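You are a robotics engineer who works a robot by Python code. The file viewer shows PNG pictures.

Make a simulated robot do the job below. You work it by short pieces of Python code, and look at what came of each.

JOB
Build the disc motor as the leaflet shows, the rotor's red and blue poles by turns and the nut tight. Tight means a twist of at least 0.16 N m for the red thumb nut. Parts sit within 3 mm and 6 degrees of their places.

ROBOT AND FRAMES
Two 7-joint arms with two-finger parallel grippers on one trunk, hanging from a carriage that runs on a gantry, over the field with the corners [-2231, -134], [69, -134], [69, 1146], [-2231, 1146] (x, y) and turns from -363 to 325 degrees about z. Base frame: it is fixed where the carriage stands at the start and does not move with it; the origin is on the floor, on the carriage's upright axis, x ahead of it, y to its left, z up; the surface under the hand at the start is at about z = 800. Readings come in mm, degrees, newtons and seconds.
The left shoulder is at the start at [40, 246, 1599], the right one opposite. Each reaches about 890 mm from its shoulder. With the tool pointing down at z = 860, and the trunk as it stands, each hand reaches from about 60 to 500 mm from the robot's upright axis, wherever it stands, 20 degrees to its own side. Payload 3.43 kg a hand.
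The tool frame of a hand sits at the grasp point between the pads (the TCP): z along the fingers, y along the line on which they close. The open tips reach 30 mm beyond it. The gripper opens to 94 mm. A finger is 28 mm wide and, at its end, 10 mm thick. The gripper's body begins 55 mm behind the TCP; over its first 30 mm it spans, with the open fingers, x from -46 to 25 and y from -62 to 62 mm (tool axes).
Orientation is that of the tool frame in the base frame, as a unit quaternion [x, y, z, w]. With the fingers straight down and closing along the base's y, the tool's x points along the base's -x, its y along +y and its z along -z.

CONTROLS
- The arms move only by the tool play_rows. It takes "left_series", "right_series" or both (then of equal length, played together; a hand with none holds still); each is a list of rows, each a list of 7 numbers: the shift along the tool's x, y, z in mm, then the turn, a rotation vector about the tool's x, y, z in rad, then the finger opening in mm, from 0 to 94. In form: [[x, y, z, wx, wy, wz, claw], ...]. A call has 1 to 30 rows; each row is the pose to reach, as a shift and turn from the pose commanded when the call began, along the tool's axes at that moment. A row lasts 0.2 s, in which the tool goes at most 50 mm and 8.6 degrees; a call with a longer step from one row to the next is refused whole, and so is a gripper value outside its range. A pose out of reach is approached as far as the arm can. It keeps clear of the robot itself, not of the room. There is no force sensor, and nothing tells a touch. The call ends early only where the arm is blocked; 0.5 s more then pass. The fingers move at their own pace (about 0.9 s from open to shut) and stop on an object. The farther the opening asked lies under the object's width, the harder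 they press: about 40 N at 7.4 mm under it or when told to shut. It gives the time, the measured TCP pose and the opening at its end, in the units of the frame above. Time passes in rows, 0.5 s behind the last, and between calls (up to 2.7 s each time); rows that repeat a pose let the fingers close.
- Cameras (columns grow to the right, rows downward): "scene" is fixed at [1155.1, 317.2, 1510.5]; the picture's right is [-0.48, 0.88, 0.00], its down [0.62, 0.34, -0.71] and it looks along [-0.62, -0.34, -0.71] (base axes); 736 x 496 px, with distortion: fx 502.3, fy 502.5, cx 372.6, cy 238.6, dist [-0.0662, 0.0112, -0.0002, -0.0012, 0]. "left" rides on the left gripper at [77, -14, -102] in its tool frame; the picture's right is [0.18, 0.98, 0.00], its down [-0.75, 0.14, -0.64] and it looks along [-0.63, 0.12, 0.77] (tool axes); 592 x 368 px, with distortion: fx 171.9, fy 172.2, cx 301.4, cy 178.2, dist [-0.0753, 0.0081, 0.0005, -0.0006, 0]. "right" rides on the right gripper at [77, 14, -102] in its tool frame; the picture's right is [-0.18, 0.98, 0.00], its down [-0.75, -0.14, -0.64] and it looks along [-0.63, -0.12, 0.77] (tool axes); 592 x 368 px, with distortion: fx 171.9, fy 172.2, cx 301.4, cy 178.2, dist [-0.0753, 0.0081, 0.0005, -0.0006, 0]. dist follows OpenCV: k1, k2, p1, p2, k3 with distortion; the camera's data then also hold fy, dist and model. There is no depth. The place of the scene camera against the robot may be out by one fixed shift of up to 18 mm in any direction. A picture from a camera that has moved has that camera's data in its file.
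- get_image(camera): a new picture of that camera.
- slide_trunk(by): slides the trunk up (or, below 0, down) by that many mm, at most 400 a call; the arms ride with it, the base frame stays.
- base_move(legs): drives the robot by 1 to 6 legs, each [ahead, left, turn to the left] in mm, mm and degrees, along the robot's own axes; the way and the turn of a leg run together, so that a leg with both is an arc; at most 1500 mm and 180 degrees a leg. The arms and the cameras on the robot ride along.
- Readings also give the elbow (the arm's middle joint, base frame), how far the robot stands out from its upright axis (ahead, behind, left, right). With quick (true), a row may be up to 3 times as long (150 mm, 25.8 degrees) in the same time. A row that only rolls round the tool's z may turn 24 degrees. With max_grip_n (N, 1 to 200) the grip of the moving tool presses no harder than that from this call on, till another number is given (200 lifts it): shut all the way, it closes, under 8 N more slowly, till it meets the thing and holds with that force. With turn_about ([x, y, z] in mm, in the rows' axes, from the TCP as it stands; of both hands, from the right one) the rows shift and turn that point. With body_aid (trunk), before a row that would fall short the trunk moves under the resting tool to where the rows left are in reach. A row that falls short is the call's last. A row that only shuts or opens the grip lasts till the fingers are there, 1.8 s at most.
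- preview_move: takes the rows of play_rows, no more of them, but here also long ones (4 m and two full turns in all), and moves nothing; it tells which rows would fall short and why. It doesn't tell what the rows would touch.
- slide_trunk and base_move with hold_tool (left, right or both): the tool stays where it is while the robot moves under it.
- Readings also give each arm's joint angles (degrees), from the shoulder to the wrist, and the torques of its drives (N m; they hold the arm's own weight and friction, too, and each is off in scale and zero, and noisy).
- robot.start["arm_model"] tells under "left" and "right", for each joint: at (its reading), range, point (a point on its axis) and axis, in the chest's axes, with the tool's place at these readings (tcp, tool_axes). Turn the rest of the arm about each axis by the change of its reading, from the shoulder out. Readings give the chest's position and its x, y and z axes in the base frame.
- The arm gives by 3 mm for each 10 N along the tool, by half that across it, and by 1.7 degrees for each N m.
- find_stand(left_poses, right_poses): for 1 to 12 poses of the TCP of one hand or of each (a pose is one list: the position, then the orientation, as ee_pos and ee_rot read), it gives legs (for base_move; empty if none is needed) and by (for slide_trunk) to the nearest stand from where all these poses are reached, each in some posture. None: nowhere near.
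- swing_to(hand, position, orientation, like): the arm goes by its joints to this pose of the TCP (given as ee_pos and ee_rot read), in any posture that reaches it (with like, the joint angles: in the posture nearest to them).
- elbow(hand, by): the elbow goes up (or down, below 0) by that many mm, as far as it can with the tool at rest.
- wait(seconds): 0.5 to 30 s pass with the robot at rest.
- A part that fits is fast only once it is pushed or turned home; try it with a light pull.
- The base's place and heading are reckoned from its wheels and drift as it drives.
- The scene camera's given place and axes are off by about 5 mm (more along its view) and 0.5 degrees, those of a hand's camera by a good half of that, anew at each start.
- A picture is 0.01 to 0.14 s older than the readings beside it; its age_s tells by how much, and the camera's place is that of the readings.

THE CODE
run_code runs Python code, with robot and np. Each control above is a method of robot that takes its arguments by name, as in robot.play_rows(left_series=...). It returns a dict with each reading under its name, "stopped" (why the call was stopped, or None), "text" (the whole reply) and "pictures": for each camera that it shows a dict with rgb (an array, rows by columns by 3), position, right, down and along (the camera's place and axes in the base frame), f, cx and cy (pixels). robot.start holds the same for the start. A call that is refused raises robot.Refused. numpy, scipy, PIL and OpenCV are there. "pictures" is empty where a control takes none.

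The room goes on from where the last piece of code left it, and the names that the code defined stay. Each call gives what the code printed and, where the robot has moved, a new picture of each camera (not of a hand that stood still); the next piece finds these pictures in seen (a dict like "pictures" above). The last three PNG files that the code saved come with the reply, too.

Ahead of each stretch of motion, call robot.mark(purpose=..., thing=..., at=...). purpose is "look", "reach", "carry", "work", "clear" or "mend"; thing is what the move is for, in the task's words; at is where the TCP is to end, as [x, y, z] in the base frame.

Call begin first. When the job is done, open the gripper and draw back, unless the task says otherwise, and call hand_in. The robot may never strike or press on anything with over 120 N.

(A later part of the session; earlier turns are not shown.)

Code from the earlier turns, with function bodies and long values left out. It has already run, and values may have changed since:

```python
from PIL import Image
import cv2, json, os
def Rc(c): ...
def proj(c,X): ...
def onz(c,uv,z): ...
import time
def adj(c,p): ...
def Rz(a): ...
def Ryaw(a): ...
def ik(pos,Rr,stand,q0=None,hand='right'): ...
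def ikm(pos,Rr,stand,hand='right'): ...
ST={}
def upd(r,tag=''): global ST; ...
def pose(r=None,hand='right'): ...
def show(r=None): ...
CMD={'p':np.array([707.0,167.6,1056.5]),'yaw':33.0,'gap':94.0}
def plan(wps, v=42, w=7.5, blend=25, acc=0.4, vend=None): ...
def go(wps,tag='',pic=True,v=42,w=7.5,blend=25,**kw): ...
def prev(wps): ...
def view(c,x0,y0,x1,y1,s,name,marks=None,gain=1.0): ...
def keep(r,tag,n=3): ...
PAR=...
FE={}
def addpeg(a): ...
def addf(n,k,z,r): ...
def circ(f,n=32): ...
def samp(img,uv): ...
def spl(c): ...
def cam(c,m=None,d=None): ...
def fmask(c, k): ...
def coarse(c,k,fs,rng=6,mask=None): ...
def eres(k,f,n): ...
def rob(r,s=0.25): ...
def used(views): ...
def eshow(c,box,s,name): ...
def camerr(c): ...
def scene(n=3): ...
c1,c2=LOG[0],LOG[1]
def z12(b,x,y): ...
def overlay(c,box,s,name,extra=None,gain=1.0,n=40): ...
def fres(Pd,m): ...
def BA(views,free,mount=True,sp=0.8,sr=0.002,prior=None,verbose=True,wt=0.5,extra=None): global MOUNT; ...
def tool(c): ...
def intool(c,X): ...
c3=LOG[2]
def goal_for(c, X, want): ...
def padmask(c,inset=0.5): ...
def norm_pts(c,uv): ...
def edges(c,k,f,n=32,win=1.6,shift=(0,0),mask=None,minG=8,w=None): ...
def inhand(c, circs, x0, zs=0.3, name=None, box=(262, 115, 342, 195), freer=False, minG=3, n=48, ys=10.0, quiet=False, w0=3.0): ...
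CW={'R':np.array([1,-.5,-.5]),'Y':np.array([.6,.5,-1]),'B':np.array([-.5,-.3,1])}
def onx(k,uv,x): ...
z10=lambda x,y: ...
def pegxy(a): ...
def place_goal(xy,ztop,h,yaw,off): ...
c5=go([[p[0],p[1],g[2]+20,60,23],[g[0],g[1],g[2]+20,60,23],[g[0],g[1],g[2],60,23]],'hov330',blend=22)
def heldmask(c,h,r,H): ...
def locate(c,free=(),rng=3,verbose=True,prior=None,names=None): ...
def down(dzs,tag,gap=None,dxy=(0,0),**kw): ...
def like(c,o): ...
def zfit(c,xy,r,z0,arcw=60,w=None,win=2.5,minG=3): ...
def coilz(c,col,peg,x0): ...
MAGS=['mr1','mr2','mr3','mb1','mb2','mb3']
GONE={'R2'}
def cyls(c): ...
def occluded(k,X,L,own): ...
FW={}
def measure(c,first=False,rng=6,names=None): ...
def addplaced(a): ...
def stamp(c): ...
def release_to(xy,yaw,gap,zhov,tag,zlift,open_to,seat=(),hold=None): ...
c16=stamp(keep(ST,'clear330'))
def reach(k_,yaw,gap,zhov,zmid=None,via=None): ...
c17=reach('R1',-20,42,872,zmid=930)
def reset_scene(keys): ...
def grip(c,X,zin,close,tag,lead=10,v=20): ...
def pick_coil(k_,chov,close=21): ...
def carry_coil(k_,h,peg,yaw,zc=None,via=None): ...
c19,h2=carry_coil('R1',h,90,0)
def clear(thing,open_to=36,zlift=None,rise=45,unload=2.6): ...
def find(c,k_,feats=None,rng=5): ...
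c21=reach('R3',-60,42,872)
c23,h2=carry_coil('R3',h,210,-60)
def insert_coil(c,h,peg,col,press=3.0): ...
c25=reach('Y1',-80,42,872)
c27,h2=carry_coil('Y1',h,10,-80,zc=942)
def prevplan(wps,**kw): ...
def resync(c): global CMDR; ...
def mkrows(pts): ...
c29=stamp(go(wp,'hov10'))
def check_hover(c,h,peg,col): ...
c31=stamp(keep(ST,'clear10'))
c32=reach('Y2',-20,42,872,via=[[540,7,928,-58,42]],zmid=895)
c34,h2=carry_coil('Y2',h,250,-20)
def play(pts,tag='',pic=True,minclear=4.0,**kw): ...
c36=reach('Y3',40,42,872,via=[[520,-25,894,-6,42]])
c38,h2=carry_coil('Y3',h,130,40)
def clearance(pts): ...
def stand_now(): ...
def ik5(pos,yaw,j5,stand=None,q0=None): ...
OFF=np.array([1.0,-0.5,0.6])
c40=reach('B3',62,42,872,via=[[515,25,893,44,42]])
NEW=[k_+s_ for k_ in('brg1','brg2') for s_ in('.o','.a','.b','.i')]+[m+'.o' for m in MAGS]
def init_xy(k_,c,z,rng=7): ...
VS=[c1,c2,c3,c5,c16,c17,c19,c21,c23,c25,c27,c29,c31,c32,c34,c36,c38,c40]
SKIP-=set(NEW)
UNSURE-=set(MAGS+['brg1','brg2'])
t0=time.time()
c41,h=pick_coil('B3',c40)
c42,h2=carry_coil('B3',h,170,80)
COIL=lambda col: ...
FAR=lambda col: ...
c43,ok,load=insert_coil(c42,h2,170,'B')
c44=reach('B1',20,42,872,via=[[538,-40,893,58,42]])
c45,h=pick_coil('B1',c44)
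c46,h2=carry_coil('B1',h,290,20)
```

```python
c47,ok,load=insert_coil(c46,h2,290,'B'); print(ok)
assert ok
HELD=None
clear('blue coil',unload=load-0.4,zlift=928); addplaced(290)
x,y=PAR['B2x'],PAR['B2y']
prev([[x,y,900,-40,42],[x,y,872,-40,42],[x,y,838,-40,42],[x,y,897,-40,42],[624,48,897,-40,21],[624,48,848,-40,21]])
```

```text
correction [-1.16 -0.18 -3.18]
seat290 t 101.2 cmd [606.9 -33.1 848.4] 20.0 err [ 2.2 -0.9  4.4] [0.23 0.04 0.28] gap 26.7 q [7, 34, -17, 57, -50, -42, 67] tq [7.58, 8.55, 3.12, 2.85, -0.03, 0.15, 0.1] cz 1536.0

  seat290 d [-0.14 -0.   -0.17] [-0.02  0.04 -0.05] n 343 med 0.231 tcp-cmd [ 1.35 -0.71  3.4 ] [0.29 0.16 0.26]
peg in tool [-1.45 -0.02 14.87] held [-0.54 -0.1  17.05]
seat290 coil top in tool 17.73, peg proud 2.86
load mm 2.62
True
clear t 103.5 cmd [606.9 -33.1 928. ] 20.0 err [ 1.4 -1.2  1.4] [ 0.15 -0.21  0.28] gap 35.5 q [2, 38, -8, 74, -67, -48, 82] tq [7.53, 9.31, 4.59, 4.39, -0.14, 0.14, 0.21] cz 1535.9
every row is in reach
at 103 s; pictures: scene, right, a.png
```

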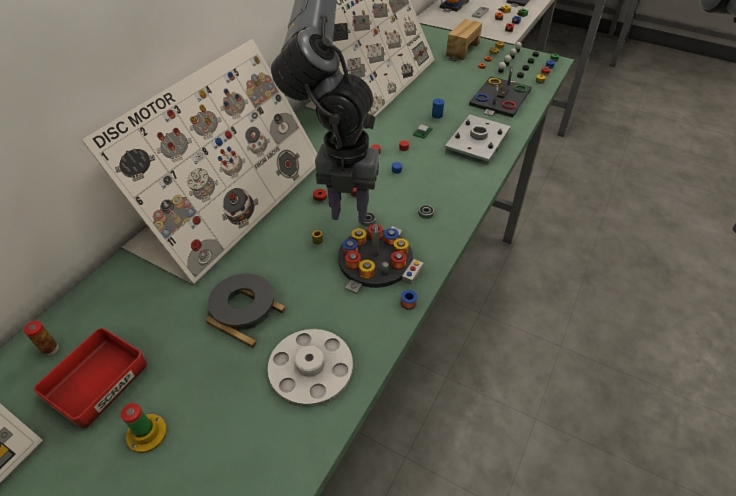

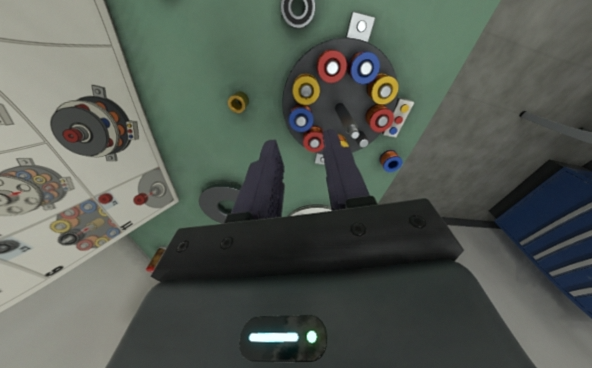

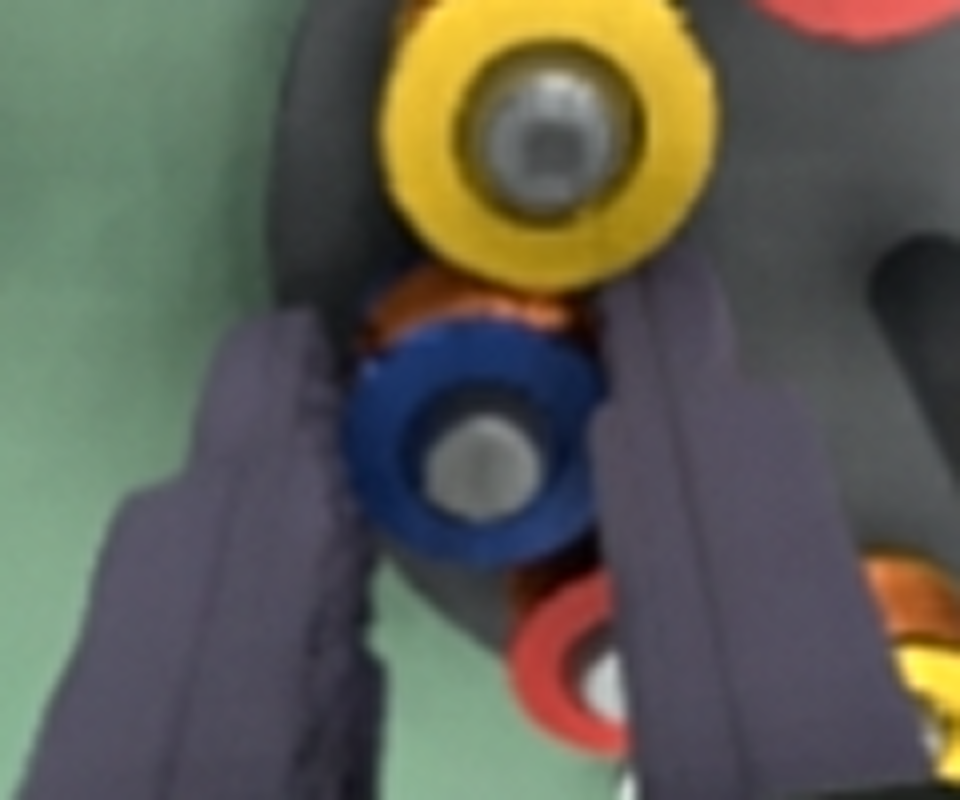

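```python
robot.mark(purpose='reach',thing='blue coil',at=[PAR['B2x'],PAR['B2y'],840])
c48=reach('B2',-40,42,872,via=[[635,50,928,-14,42]],zmid=900)
find(c48,'B2')
c49,h=pick_coil('B2',c48); HELD=(14,37,27)
c50,h2=carry_coil('B2',h,50,-40)
```

```text
hovB2 t 105.9 cmd [655.8 113.8 871.4] -40.0 err [2.5 0.4 0.8] [0.25 0.03 0.01] gap 41.6 q [23, 17, -9, 43, -38, -58, 109] tq [12.49, 4.41, 1.62, 6.49, -0.01, 0.28, 0.17] cz 1535.9
B2x=656.36(0.21) B2y=113.54(0.19) brg1x=509.46(0.17) brg1y=-52.67(0.23)
  hovB2 d [ 0.15 -0.67  1.61] [-0.14  0.04 -0.01] n 481 med 0.263 tcp-cmd [1.71 2.   0.84] [0.22 0.16 0.12]
B2 {'B2.o': 32, 'B2.i': 20} moved [-0.42  0.22] in tool [-0.82 -2.53 50.13]
med 0.26
gripB2 t 108.0 cmd [654.7 111.5 837.8] -40.0 err [ 0.3 -0.1  1.5] [-0.12 -0.32  0.23] gap 27.0 q [27, 15, -13, 31, -31, -51, 103] tq [13.92, 3.55, 1.84, 5.07, -0.04, 0.24, 0.17] cz 1535.9

  gripB2 d [-0.98  0.93  0.4 ] [-0.02  0.06 -0.04] n 371 med 0.297 tcp-cmd [0.45 1.21 0.97] [-0.12 -0.23  0.23]
expected [-0.31  1.42 16.63]
in hand [-0.61  0.15 16.61] dr [-0.02  0.04] n [47, 15] med [0.27, 0.28]
hov50 t 109.6 cmd [622.4  49.2 877.6] -40.0 err [4.3 1.2 2.1] [ 0.11 -0.04  0.23] gap 27.0 q [10, 22, -3, 59, -48, -60, 116] tq [9.97, 6.59, 2.77, 6.88, -0.02, 0.2, 0.24] cz 1534.3

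  hov50 d [-1.06  0.37  0.49] [-0.03  0.13  0.04] n 523 med 0.23 tcp-cmd [1.68 2.26 1.18] [0.16 0.02 0.29]
in hand [-0.55  0.18 16.6 ] dr [0.07 0.01] n [43, 14] med [0.32, 0.25]
peg in tool [-1.93 -2.48 41.88]
at 110 s; pictures: scene, right, a.png, b.png, c.png
```

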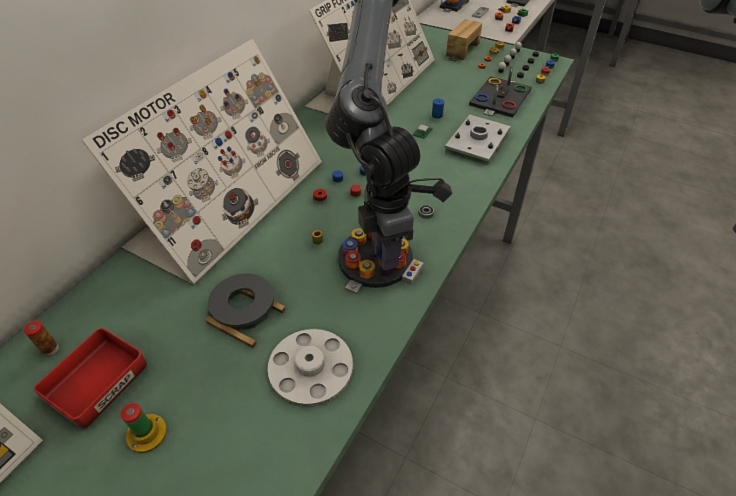

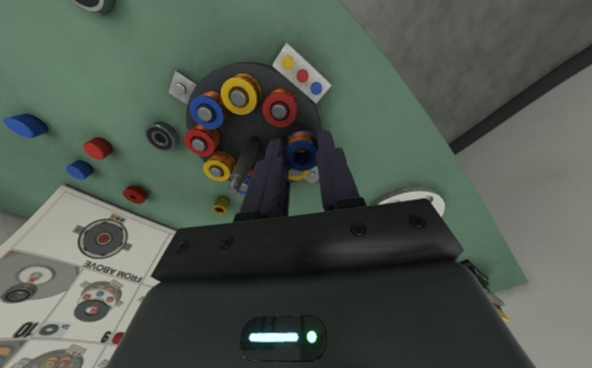

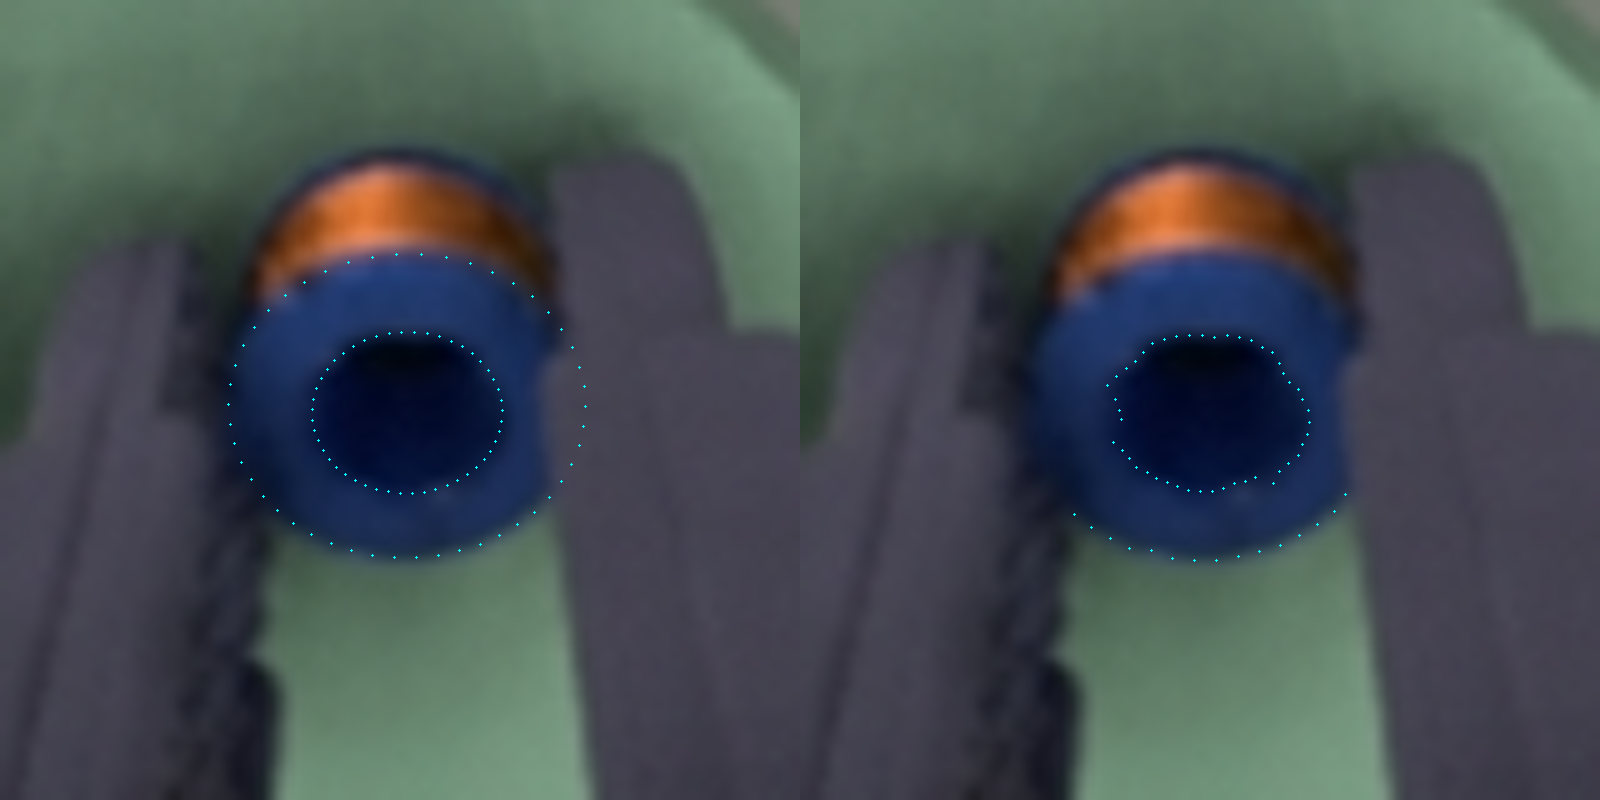

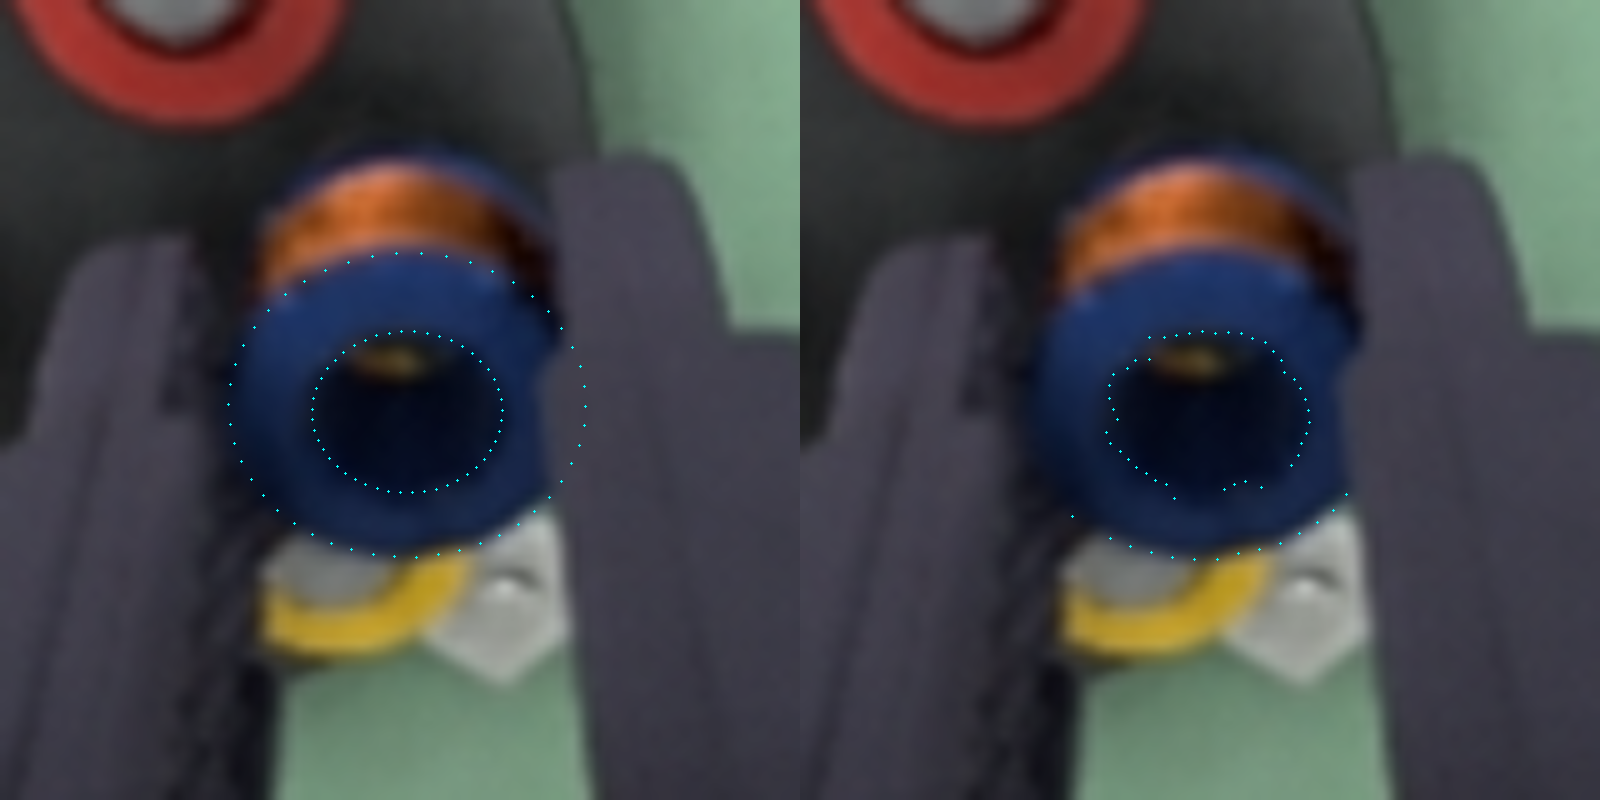

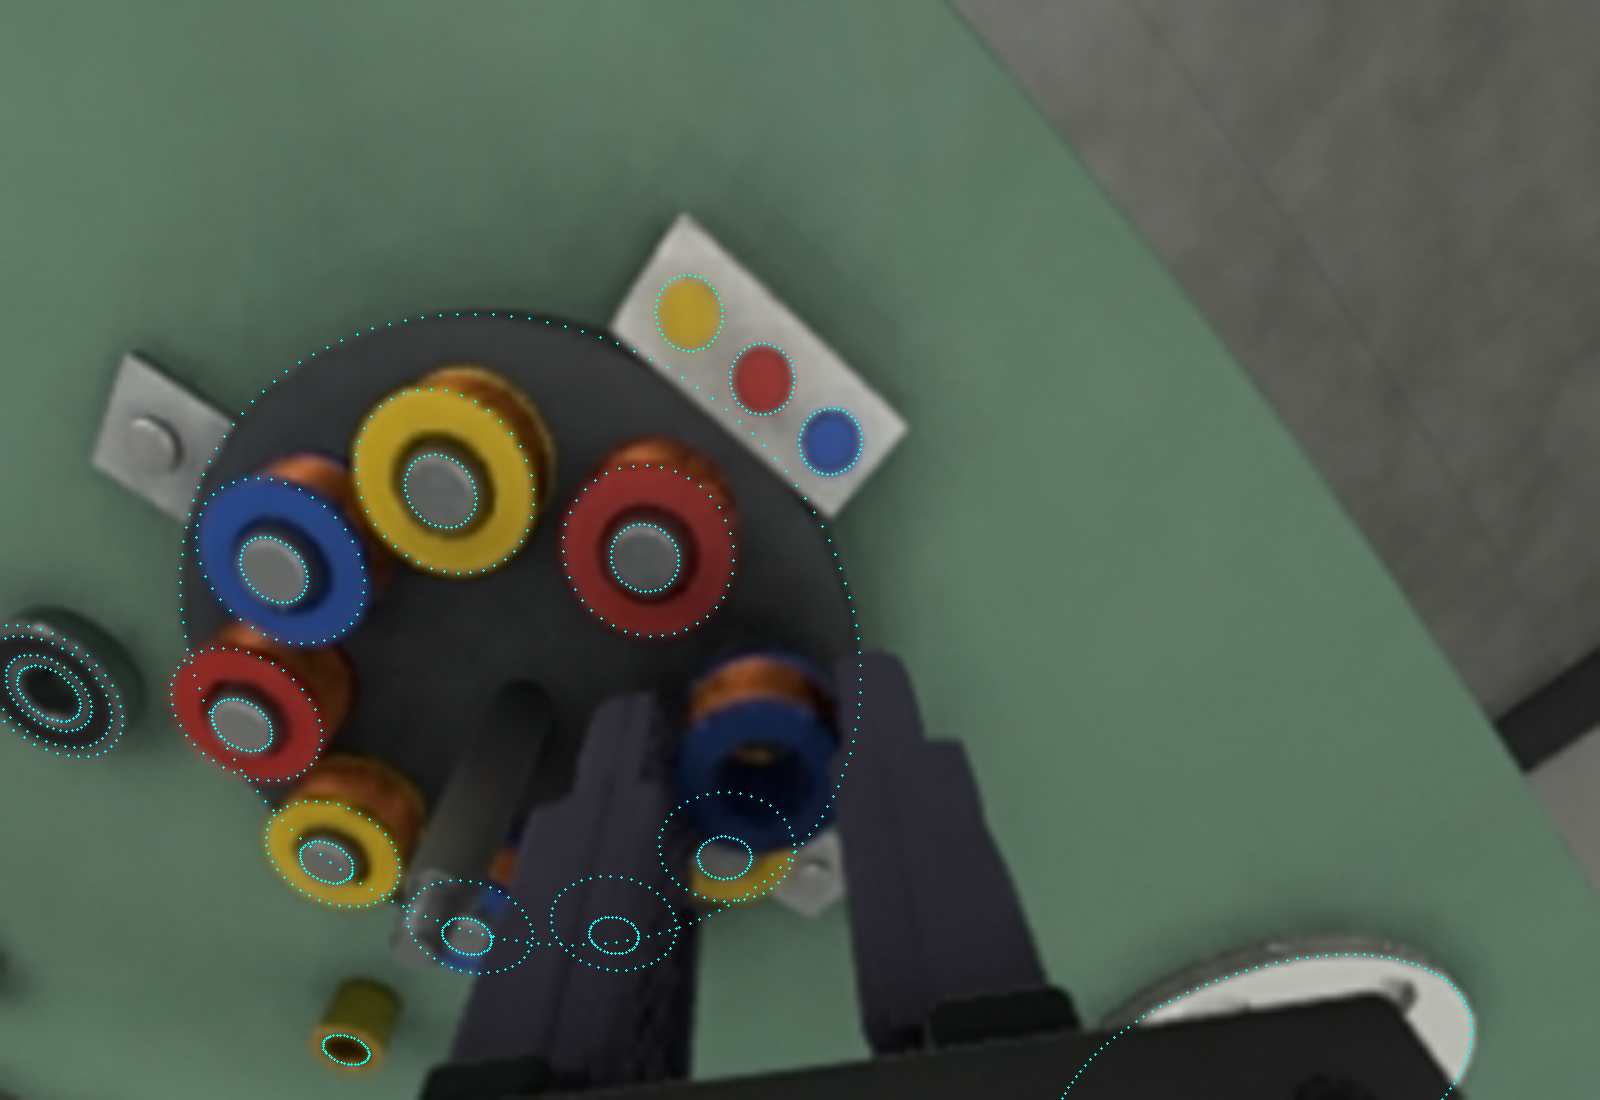

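```python
c51,ok,load=insert_coil(c50,h2,50,'B'); print(ok)
assert ok
HELD=None
clear('blue coil',unload=load-0.4,zlift=928); addplaced(50)
c52=stamp(keep(ST,'coils'))
PAR['rsp']=9.7; SKIP.discard('spacer.o')
robot.mark(purpose='reach',thing='spacer',at=[PAR['spacerx'],PAR['spacery'],841])
c53=reach('spacer',10,34,872,via=[[610,-45,928,-10,34]],zmid=895)
locate(c53,['rsp','spacerx','spacery']); print(intool(c53,FE['spacer.i'](PAR)))
locate(c52); overlay(c52,(170,20,370,180),7,'b.png')
overlay(c53,(220,20,520,200),5,'c.png')
```

```text
correction [-0.63 -2.92 -3.59]
seat50 t 111.1 cmd [621.8  46.3 847.5] -40.0 err [3.  0.3 4.1] [0.15 0.07 0.23] gap 27.0 q [12, 21, -7, 52, -42, -55, 112] tq [7.04, 6.83, 2.32, 3.29, 0.92, 0.24, 0.13] cz 1534.6

  seat50 d [ 0.16  0.29 -0.58] [ 0.05 -0.01 -0.  ] n 525 med 0.237 tcp-cmd [1.83 2.42 3.4 ] [0.29 0.09 0.3 ]
peg in tool [-0.52 -0.02 14.03] held [-0.55  0.18 16.6 ]
seat50 coil top in tool 15.55, peg proud 1.53
load mm 2.23
True
clear t 113.3 cmd [621.8  46.3 928. ] -40.0 err [3.7 0.4 3.5] [ 0.11 -0.04  0.23] gap 35.7 q [8, 20, 6, 69, -63, -69, 125] tq [9.35, 5.29, 2.2, 6.3, -0.11, 0.2, 0.08] cz 1534.6
hovspacer t 115.8 cmd [ 605.2 -109.2  871.4] 10.0 err [1.3 2.1 2.3] [ 0.23  0.02 -0.02] gap 33.8 q [-2, 38, -5, 62, -55, -41, 74] tq [6.47, 11.48, 4.51, 4.15, 0.11, 0.23, 0.18] cz 1534.6
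rsp=9.82(0.11) spacerx=606.46(0.16) spacery=-109.88(0.15)
  hovspacer d [ 0.25 -0.14 -0.22] [-0.01 -0.07  0.04] n 541 med 0.211 tcp-cmd [1.31 2.02 1.74] [0.22 0.11 0.02]
[ 0.4790989  -2.90215456 51.11418263]

  coils d [-0.17  0.44  0.71] [ 0.03 -0.01  0.04] n 692 med 0.227 tcp-cmd [1.63 1.02 2.58] [0.27 0.06 0.27]
at 116 s; pictures: scene, right, a.png, b.png, c.png
```

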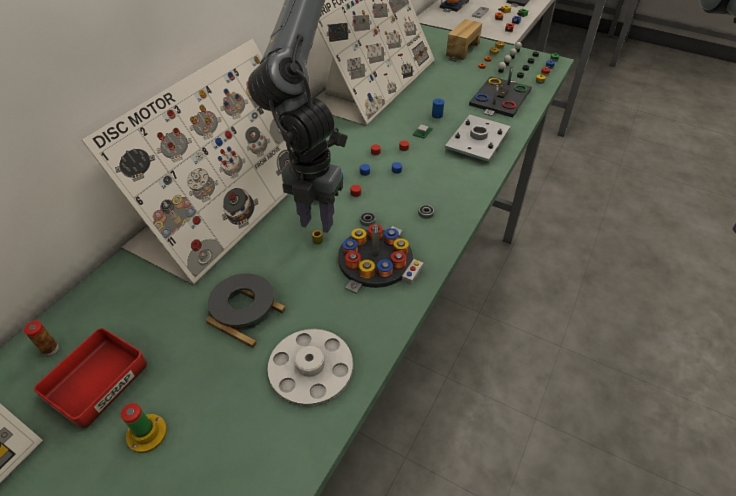

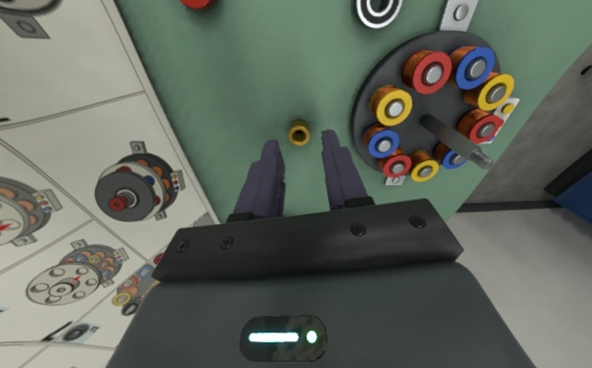

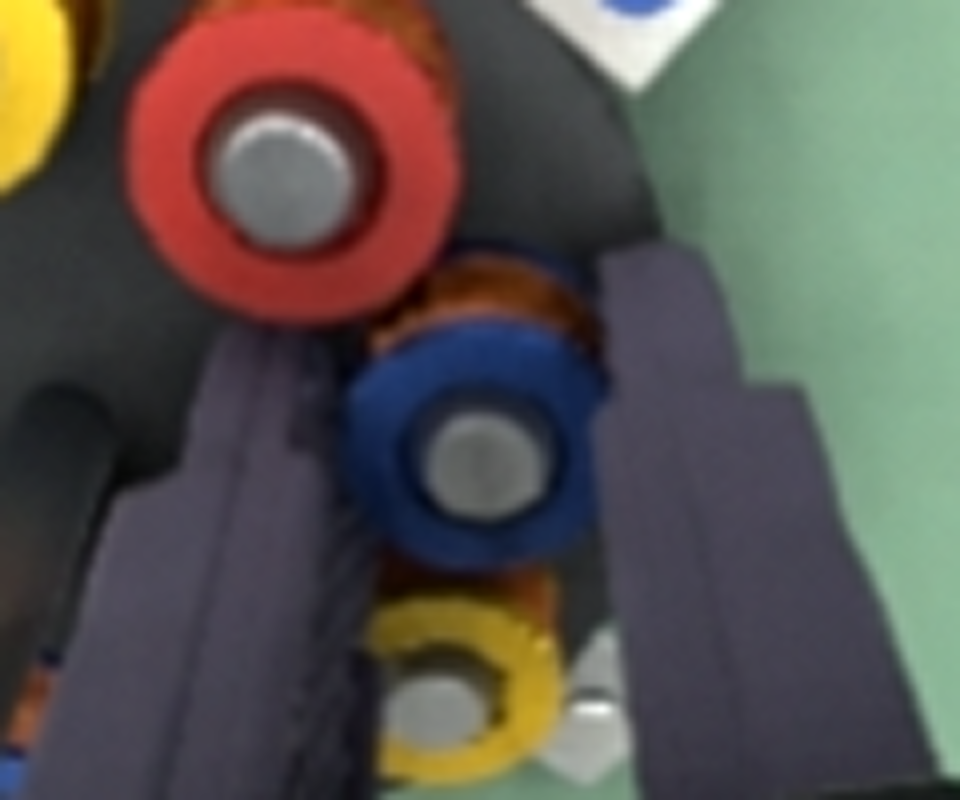

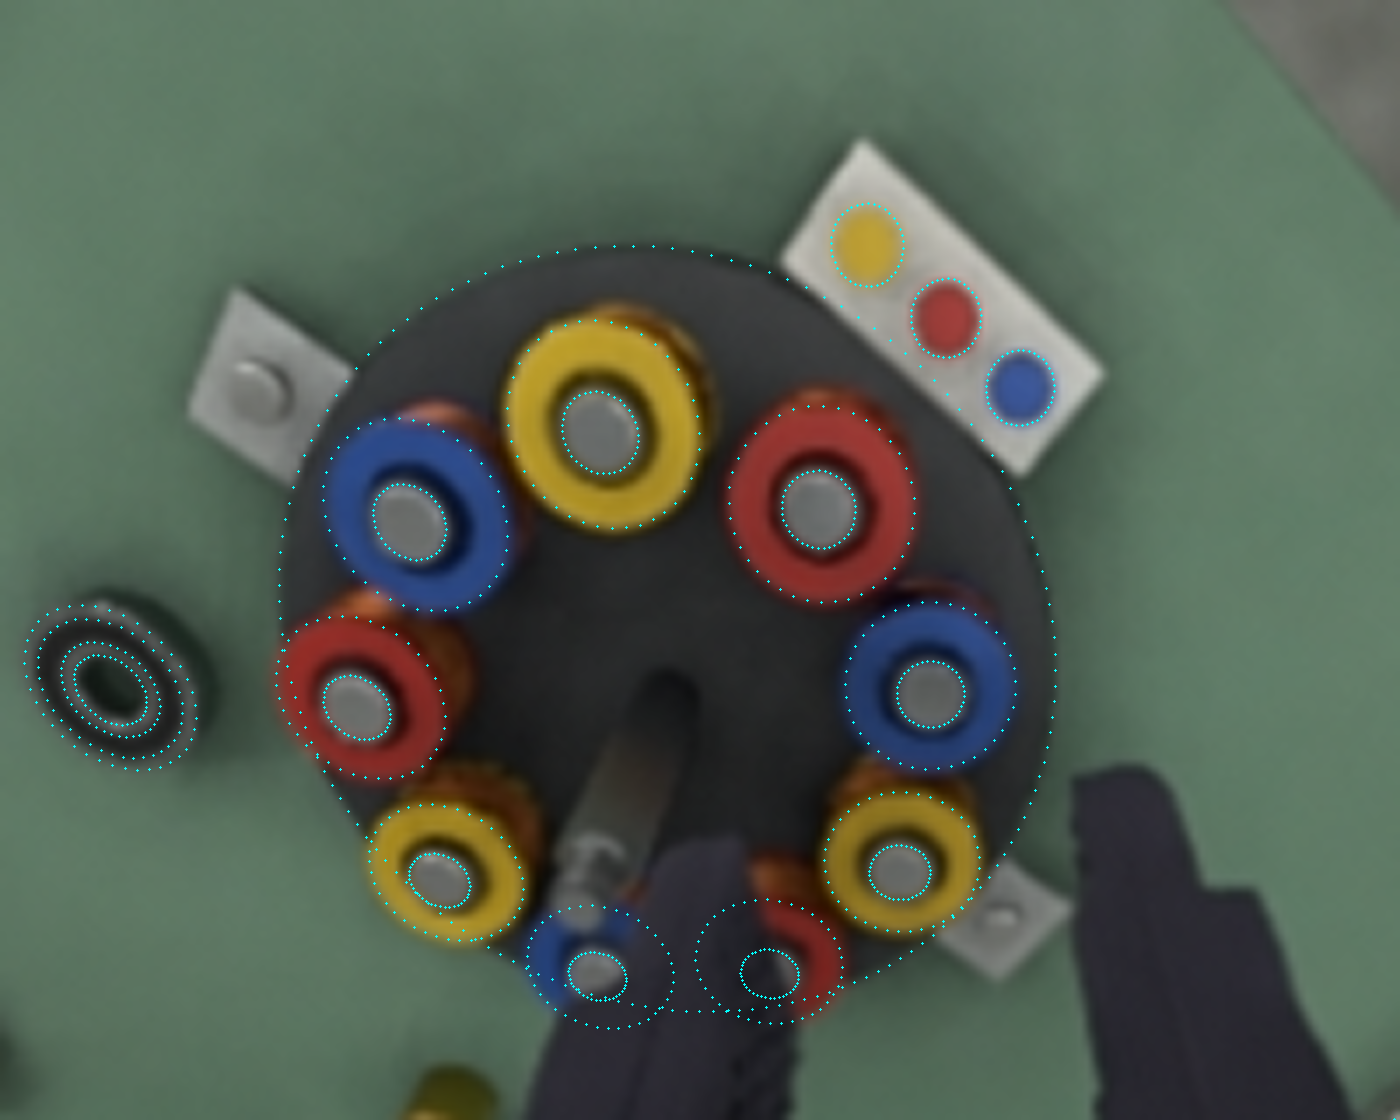

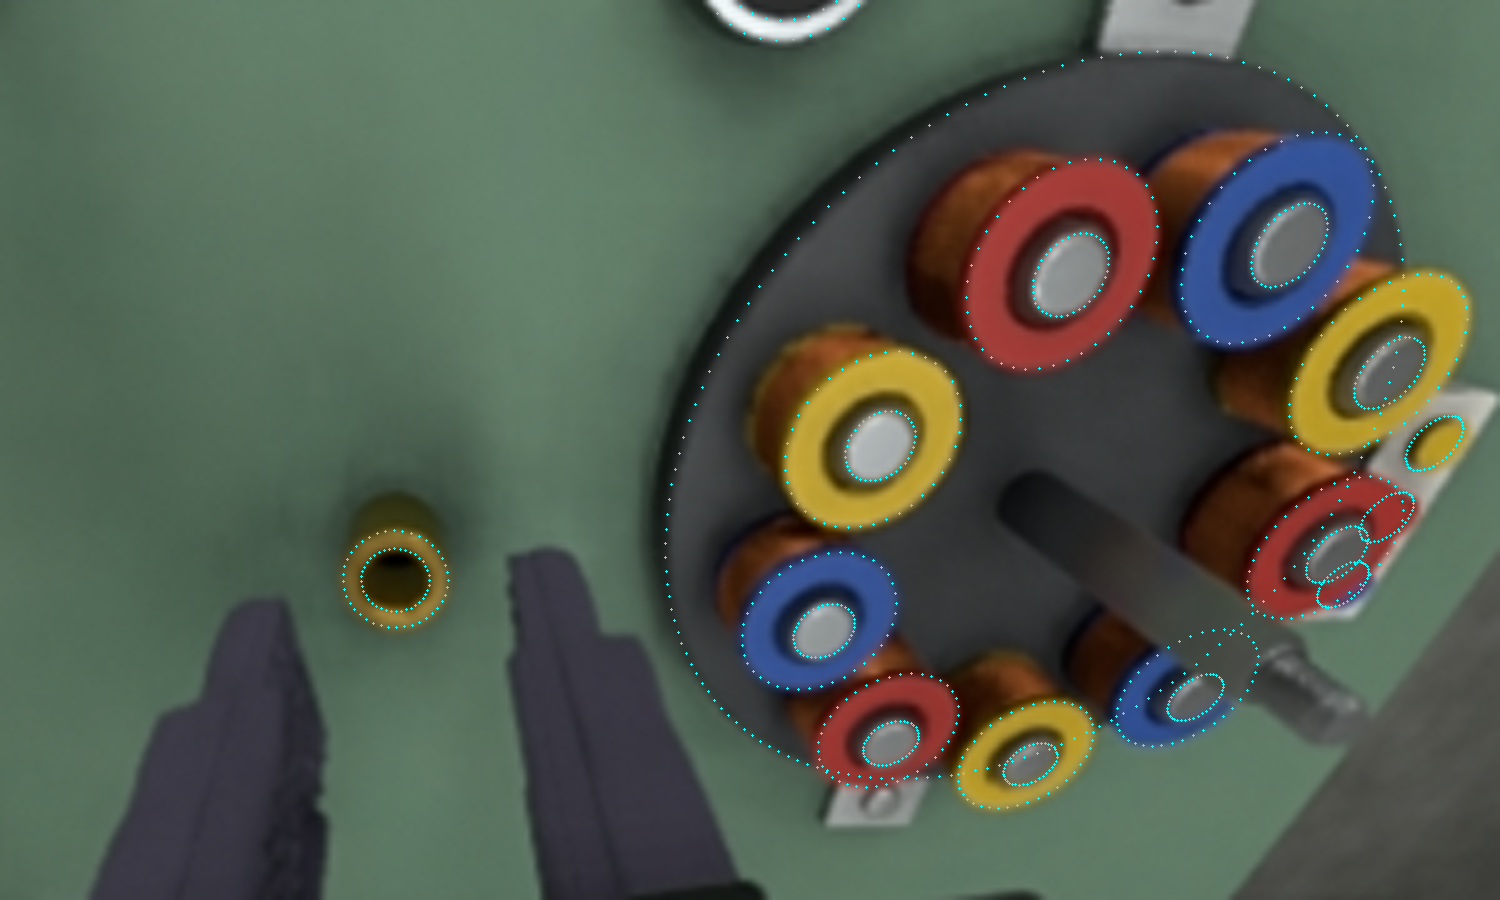

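```python
O=np.array([809.5,-393.5,1068.]); U=np.array([-425.,0,0])/1500; V=np.array([0,147.5,-265.])/1060
def leaf(c):
    k=cam(c); uu,vv=np.meshgrid(np.arange(1500),np.arange(1060)); X=O+uu.reshape(-1,1)*U+vv.reshape(-1,1)*V
    q=(X-k['position'])@Rc(k).T; bad=(q[:,2]<10)|(np.hypot(q[:,0],q[:,1])>2.6*q[:,2])
    p=proj(k,X); p[bad]=-10; p=p.astype(np.float32).reshape(1060,1500,2)
    return np.clip(cv2.remap(c['img'],p[...,0],p[...,1],cv2.INTER_CUBIC)*1.3,0,255).astype(np.uint8)
Image.fromarray(leaf(c53)[300:]).save('a.png'); Image.fromarray(leaf(c50)[300:]).save('b.png'); Image.fromarray(leaf(c44)[300:]).save('c.png')
```

```text
at 116 s; pictures: a.png, b.png, c.png
```

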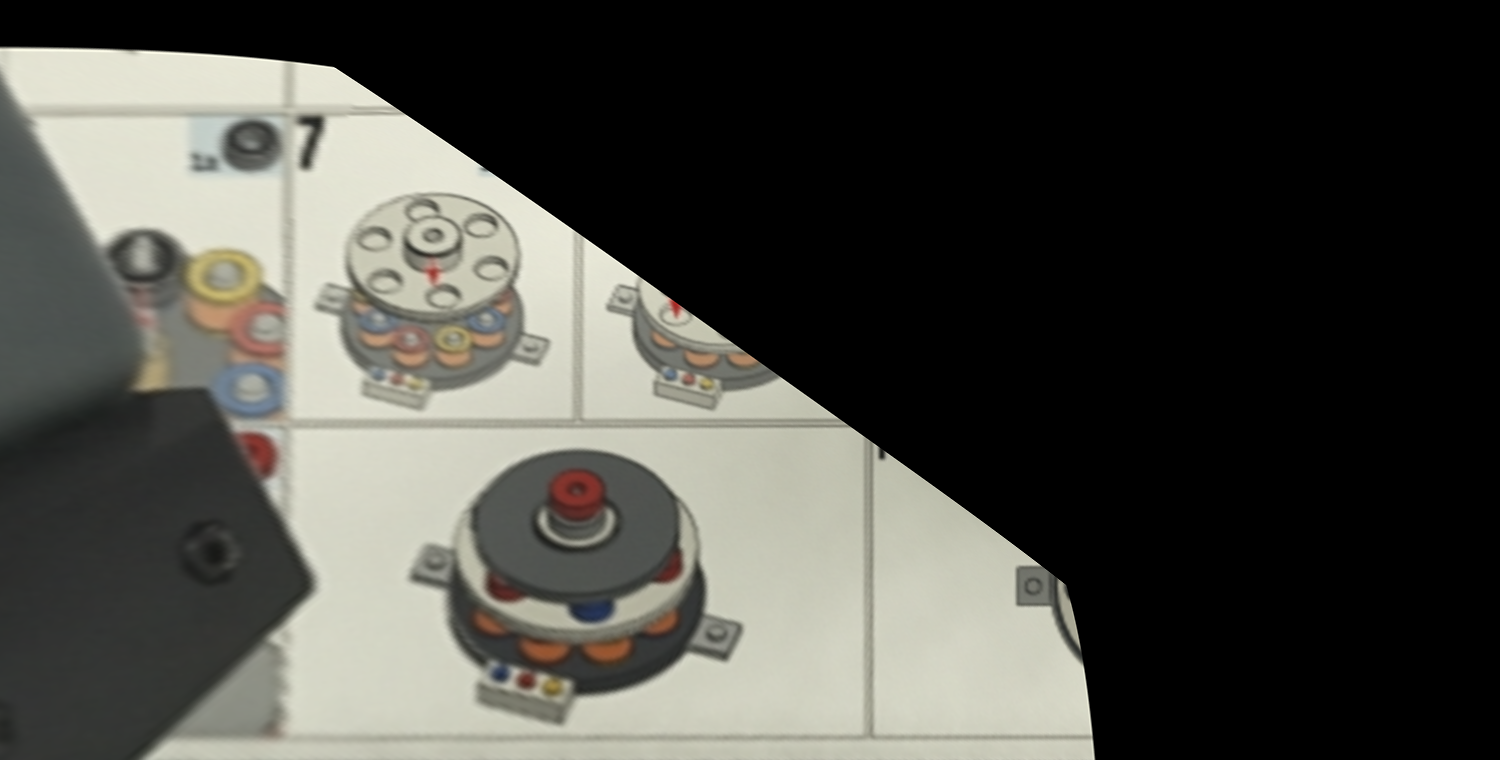

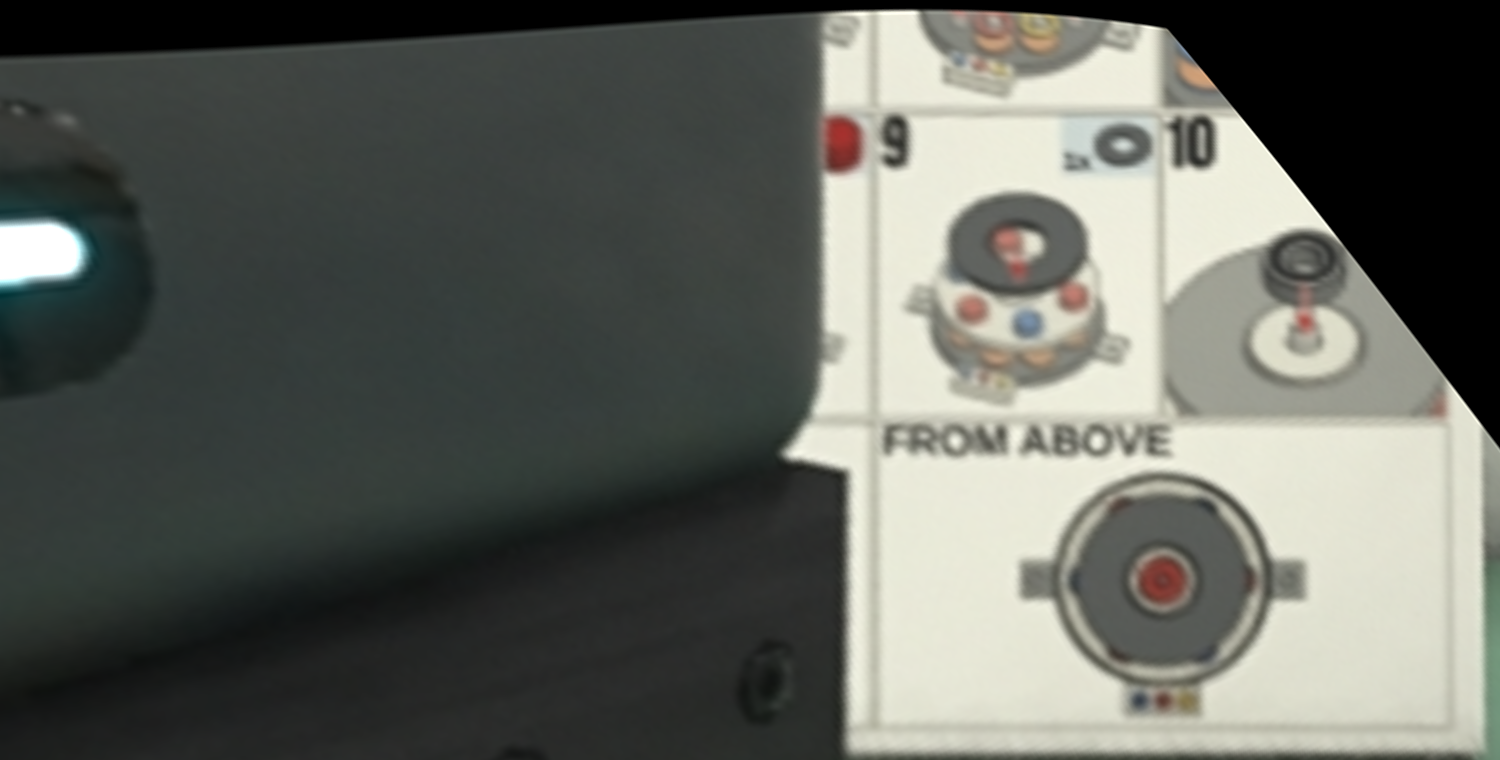

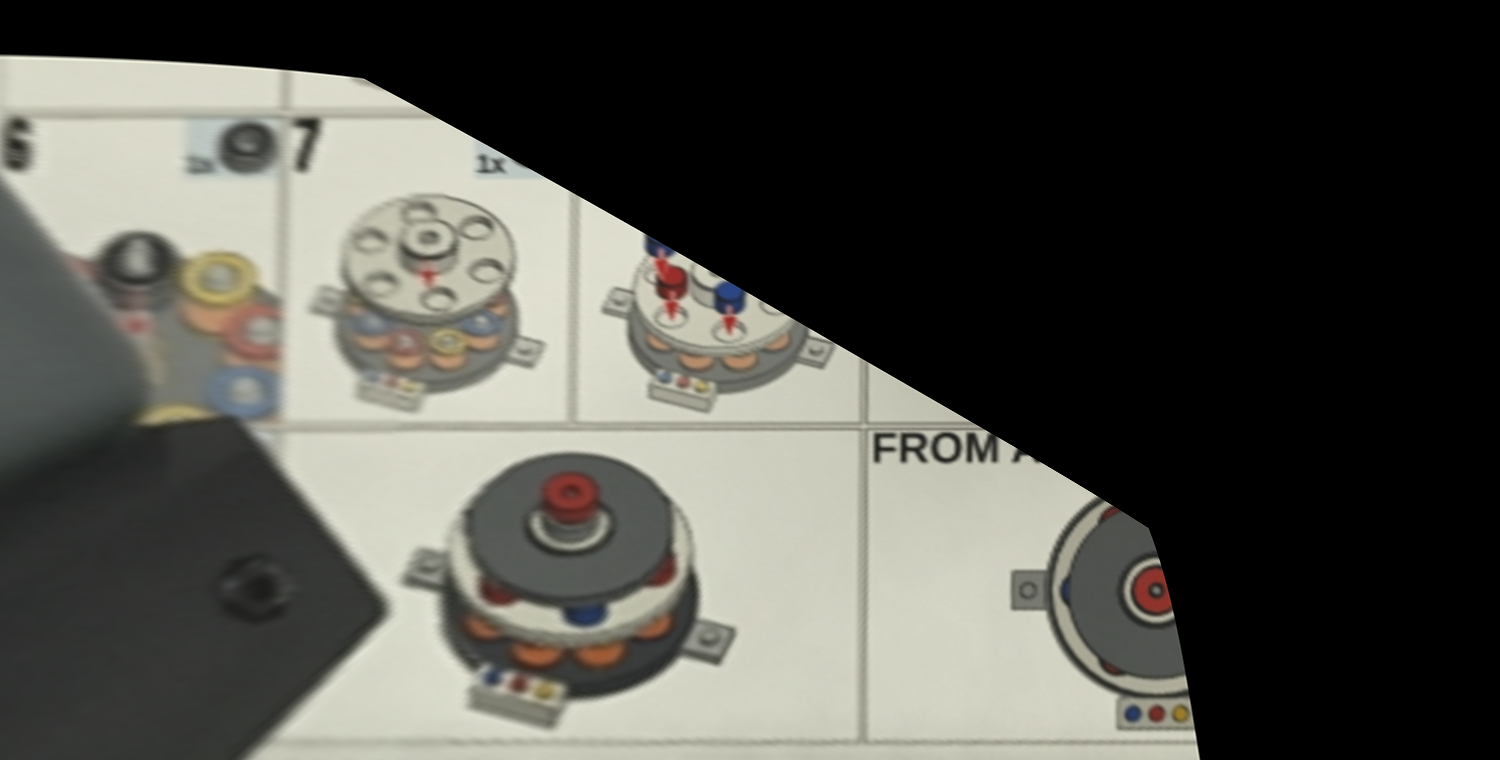

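```python
SP=[(0,PAR['rspi'],None,[1,.7,0]),(0,PAR['rsp'],[(110,250)],[-1,0,1])]
def pick(k_,chov,feat,zin,close,circs,r,H,gaprange,**kw):
    c=grip(chov,FE[feat](PAR),zin,close,'grip'+k_); GONE.add(k_); stamp(c)
    c['extra_mask']=heldmask(c,[0,0,zin],r,H)
    locate(c); e=intool(c,FE[feat](PAR)); print('expected',e.round(2))
    assert gaprange[0]<c['gap']<gaprange[1], 'gap'
    h=inhand(c,circs,[e[0],0.1,e[2]],0.2,'a.png',ys=0.4,**kw)
    return c,h
def axis(z): return np.array([PAR['ax'],PAR['ay'],z])
def carry_shaft(thing,h,H,r,yaw,circs,zend,via=None,gapz=5,**kw):
    robot.mark(purpose='carry',thing=thing,at=[PAR['ax'],PAR['ay'],zend])
    g=place_goal(axis(0)[:2],PAR['zs']+gapz+H,h,yaw,OFF); p=CMD['p']; gp=CMD['gap']; zc=g[2]+15
    c=stamp(go([[p[0],p[1],zc,CMD['yaw'],gp]]+[[v_[0],v_[1],zc,v_[2],gp] for v_ in (via or [])]+[[g[0],g[1],zc,yaw,gp],[*g,yaw,gp]],'hovshaft',blend=25,minclear=2.5))
    c['extra_mask']=heldmask(c,h,r,H)
    locate(c); h2=inhand(c,circs,h,0.2,'b.png',ys=0.4,**kw)
    print('shaft tip in tool',intool(c,axis(PAR['zs'])).round(2))
    overlay(c,(190,20,430,200),6,'c.png',[(*axis(PAR['zs']),3.5),(*axis(877),4.7)])
    return c,h2
OFF=np.array([1.3,1.0,1.5])
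c54,h=pick('spacer',c53,'spacer.i',18,13.5,SP,10,20,(16.5,20.5)); HELD=(10,38,19)
c55,h2=carry_shaft('spacer',h,19.7,10,10,SP,852)
```

```text
gripspacer t 118.5 cmd [ 605.2 -112.   838.3] 10.0 err [1.6 1.  0.7] [ 0.23  0.02 -0.02] gap 19.0 q [2, 36, -8, 53, -48, -38, 67] tq [6.52, 10.39, 3.77, 3.75, 0.0, 0.23, 0.23] cz 1534.6

  gripspacer d [ 0.29 -0.17  1.52] [ 0.04 -0.06 -0.06] n 371 med 0.225 tcp-cmd [0.9  1.66 0.59] [ 0.14  0.04 -0.06]
expected [-0.45  0.32 16.85]
in hand [-0.1   0.48 16.86] dr [0.01 0.04] n [40, 14] med [0.29, 0.27]
[[ 605. -112.  854.   10.   14.]
 [ 605. -112.  884.   10.   14.]
 [ 605. -112.  922.   10.   14.]
 [ 602.  -86.  944.   10.   14.]
 [ 598.  -48.  944.   10.   14.]
 [ 594.  -14.  944.   10.   14.]
 [ 592.    9.  940.   10.   14.]
 [ 592.   10.  929.   10.   14.]]
Traceback (most recent call last):
  File "code62", line 22, in <module>
    c55,h2=carry_shaft('spacer',h,19.7,10,10,SP,852)
           ~~~~~~~~~~~^^^^^^^^^^^^^^^^^^^^^^^^^^^^^^
  File "code62", line 14, in carry_shaft
    c=stamp(go([[p[0],p[1],zc,CMD['yaw'],gp]]+[[v_[0],v_[1],zc,v_[2],gp] for v_ in (via or [])]+[[g[0],g[1],zc,yaw,gp],[*g,yaw,gp]],'hovshaft',blend=25,minclear=2.5))
            ~~^^^^^^^^^^^^^^^^^^^^^^^^^^^^^^^^^^^^^^^^^^^^^^^^^^^^^^^^^^^^^^^^^^^^^^^^^^^^^^^^^^^^^^^^^^^^^^^^^^^^^^^^^^^^^^^^^^^^^^^^^^^^^^^^^^^^^^^^^^^^^^^^^^^^^^^
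  File "code8", line 54, in go
    return play(plan(wps,v,w,blend),tag,pic,**kw)
  File "code49", line 19, in play
    if minclear is not None and cl[0]<minclear: print(np.round(pts)); raise RuntimeError('not moved, clearance %s'%(cl,))
                                                                      ^^^^^^^^^^^^^^^^^^^^^^^^^^^^^^^^^^^^^^^^^^^^^^^^^^^
RuntimeError: not moved, clearance (np.float64(0.955805546683564), 'shaft', array([592.,  10., 929.,  10.]))
at 119 s; pictures: scene, right, a.png
```

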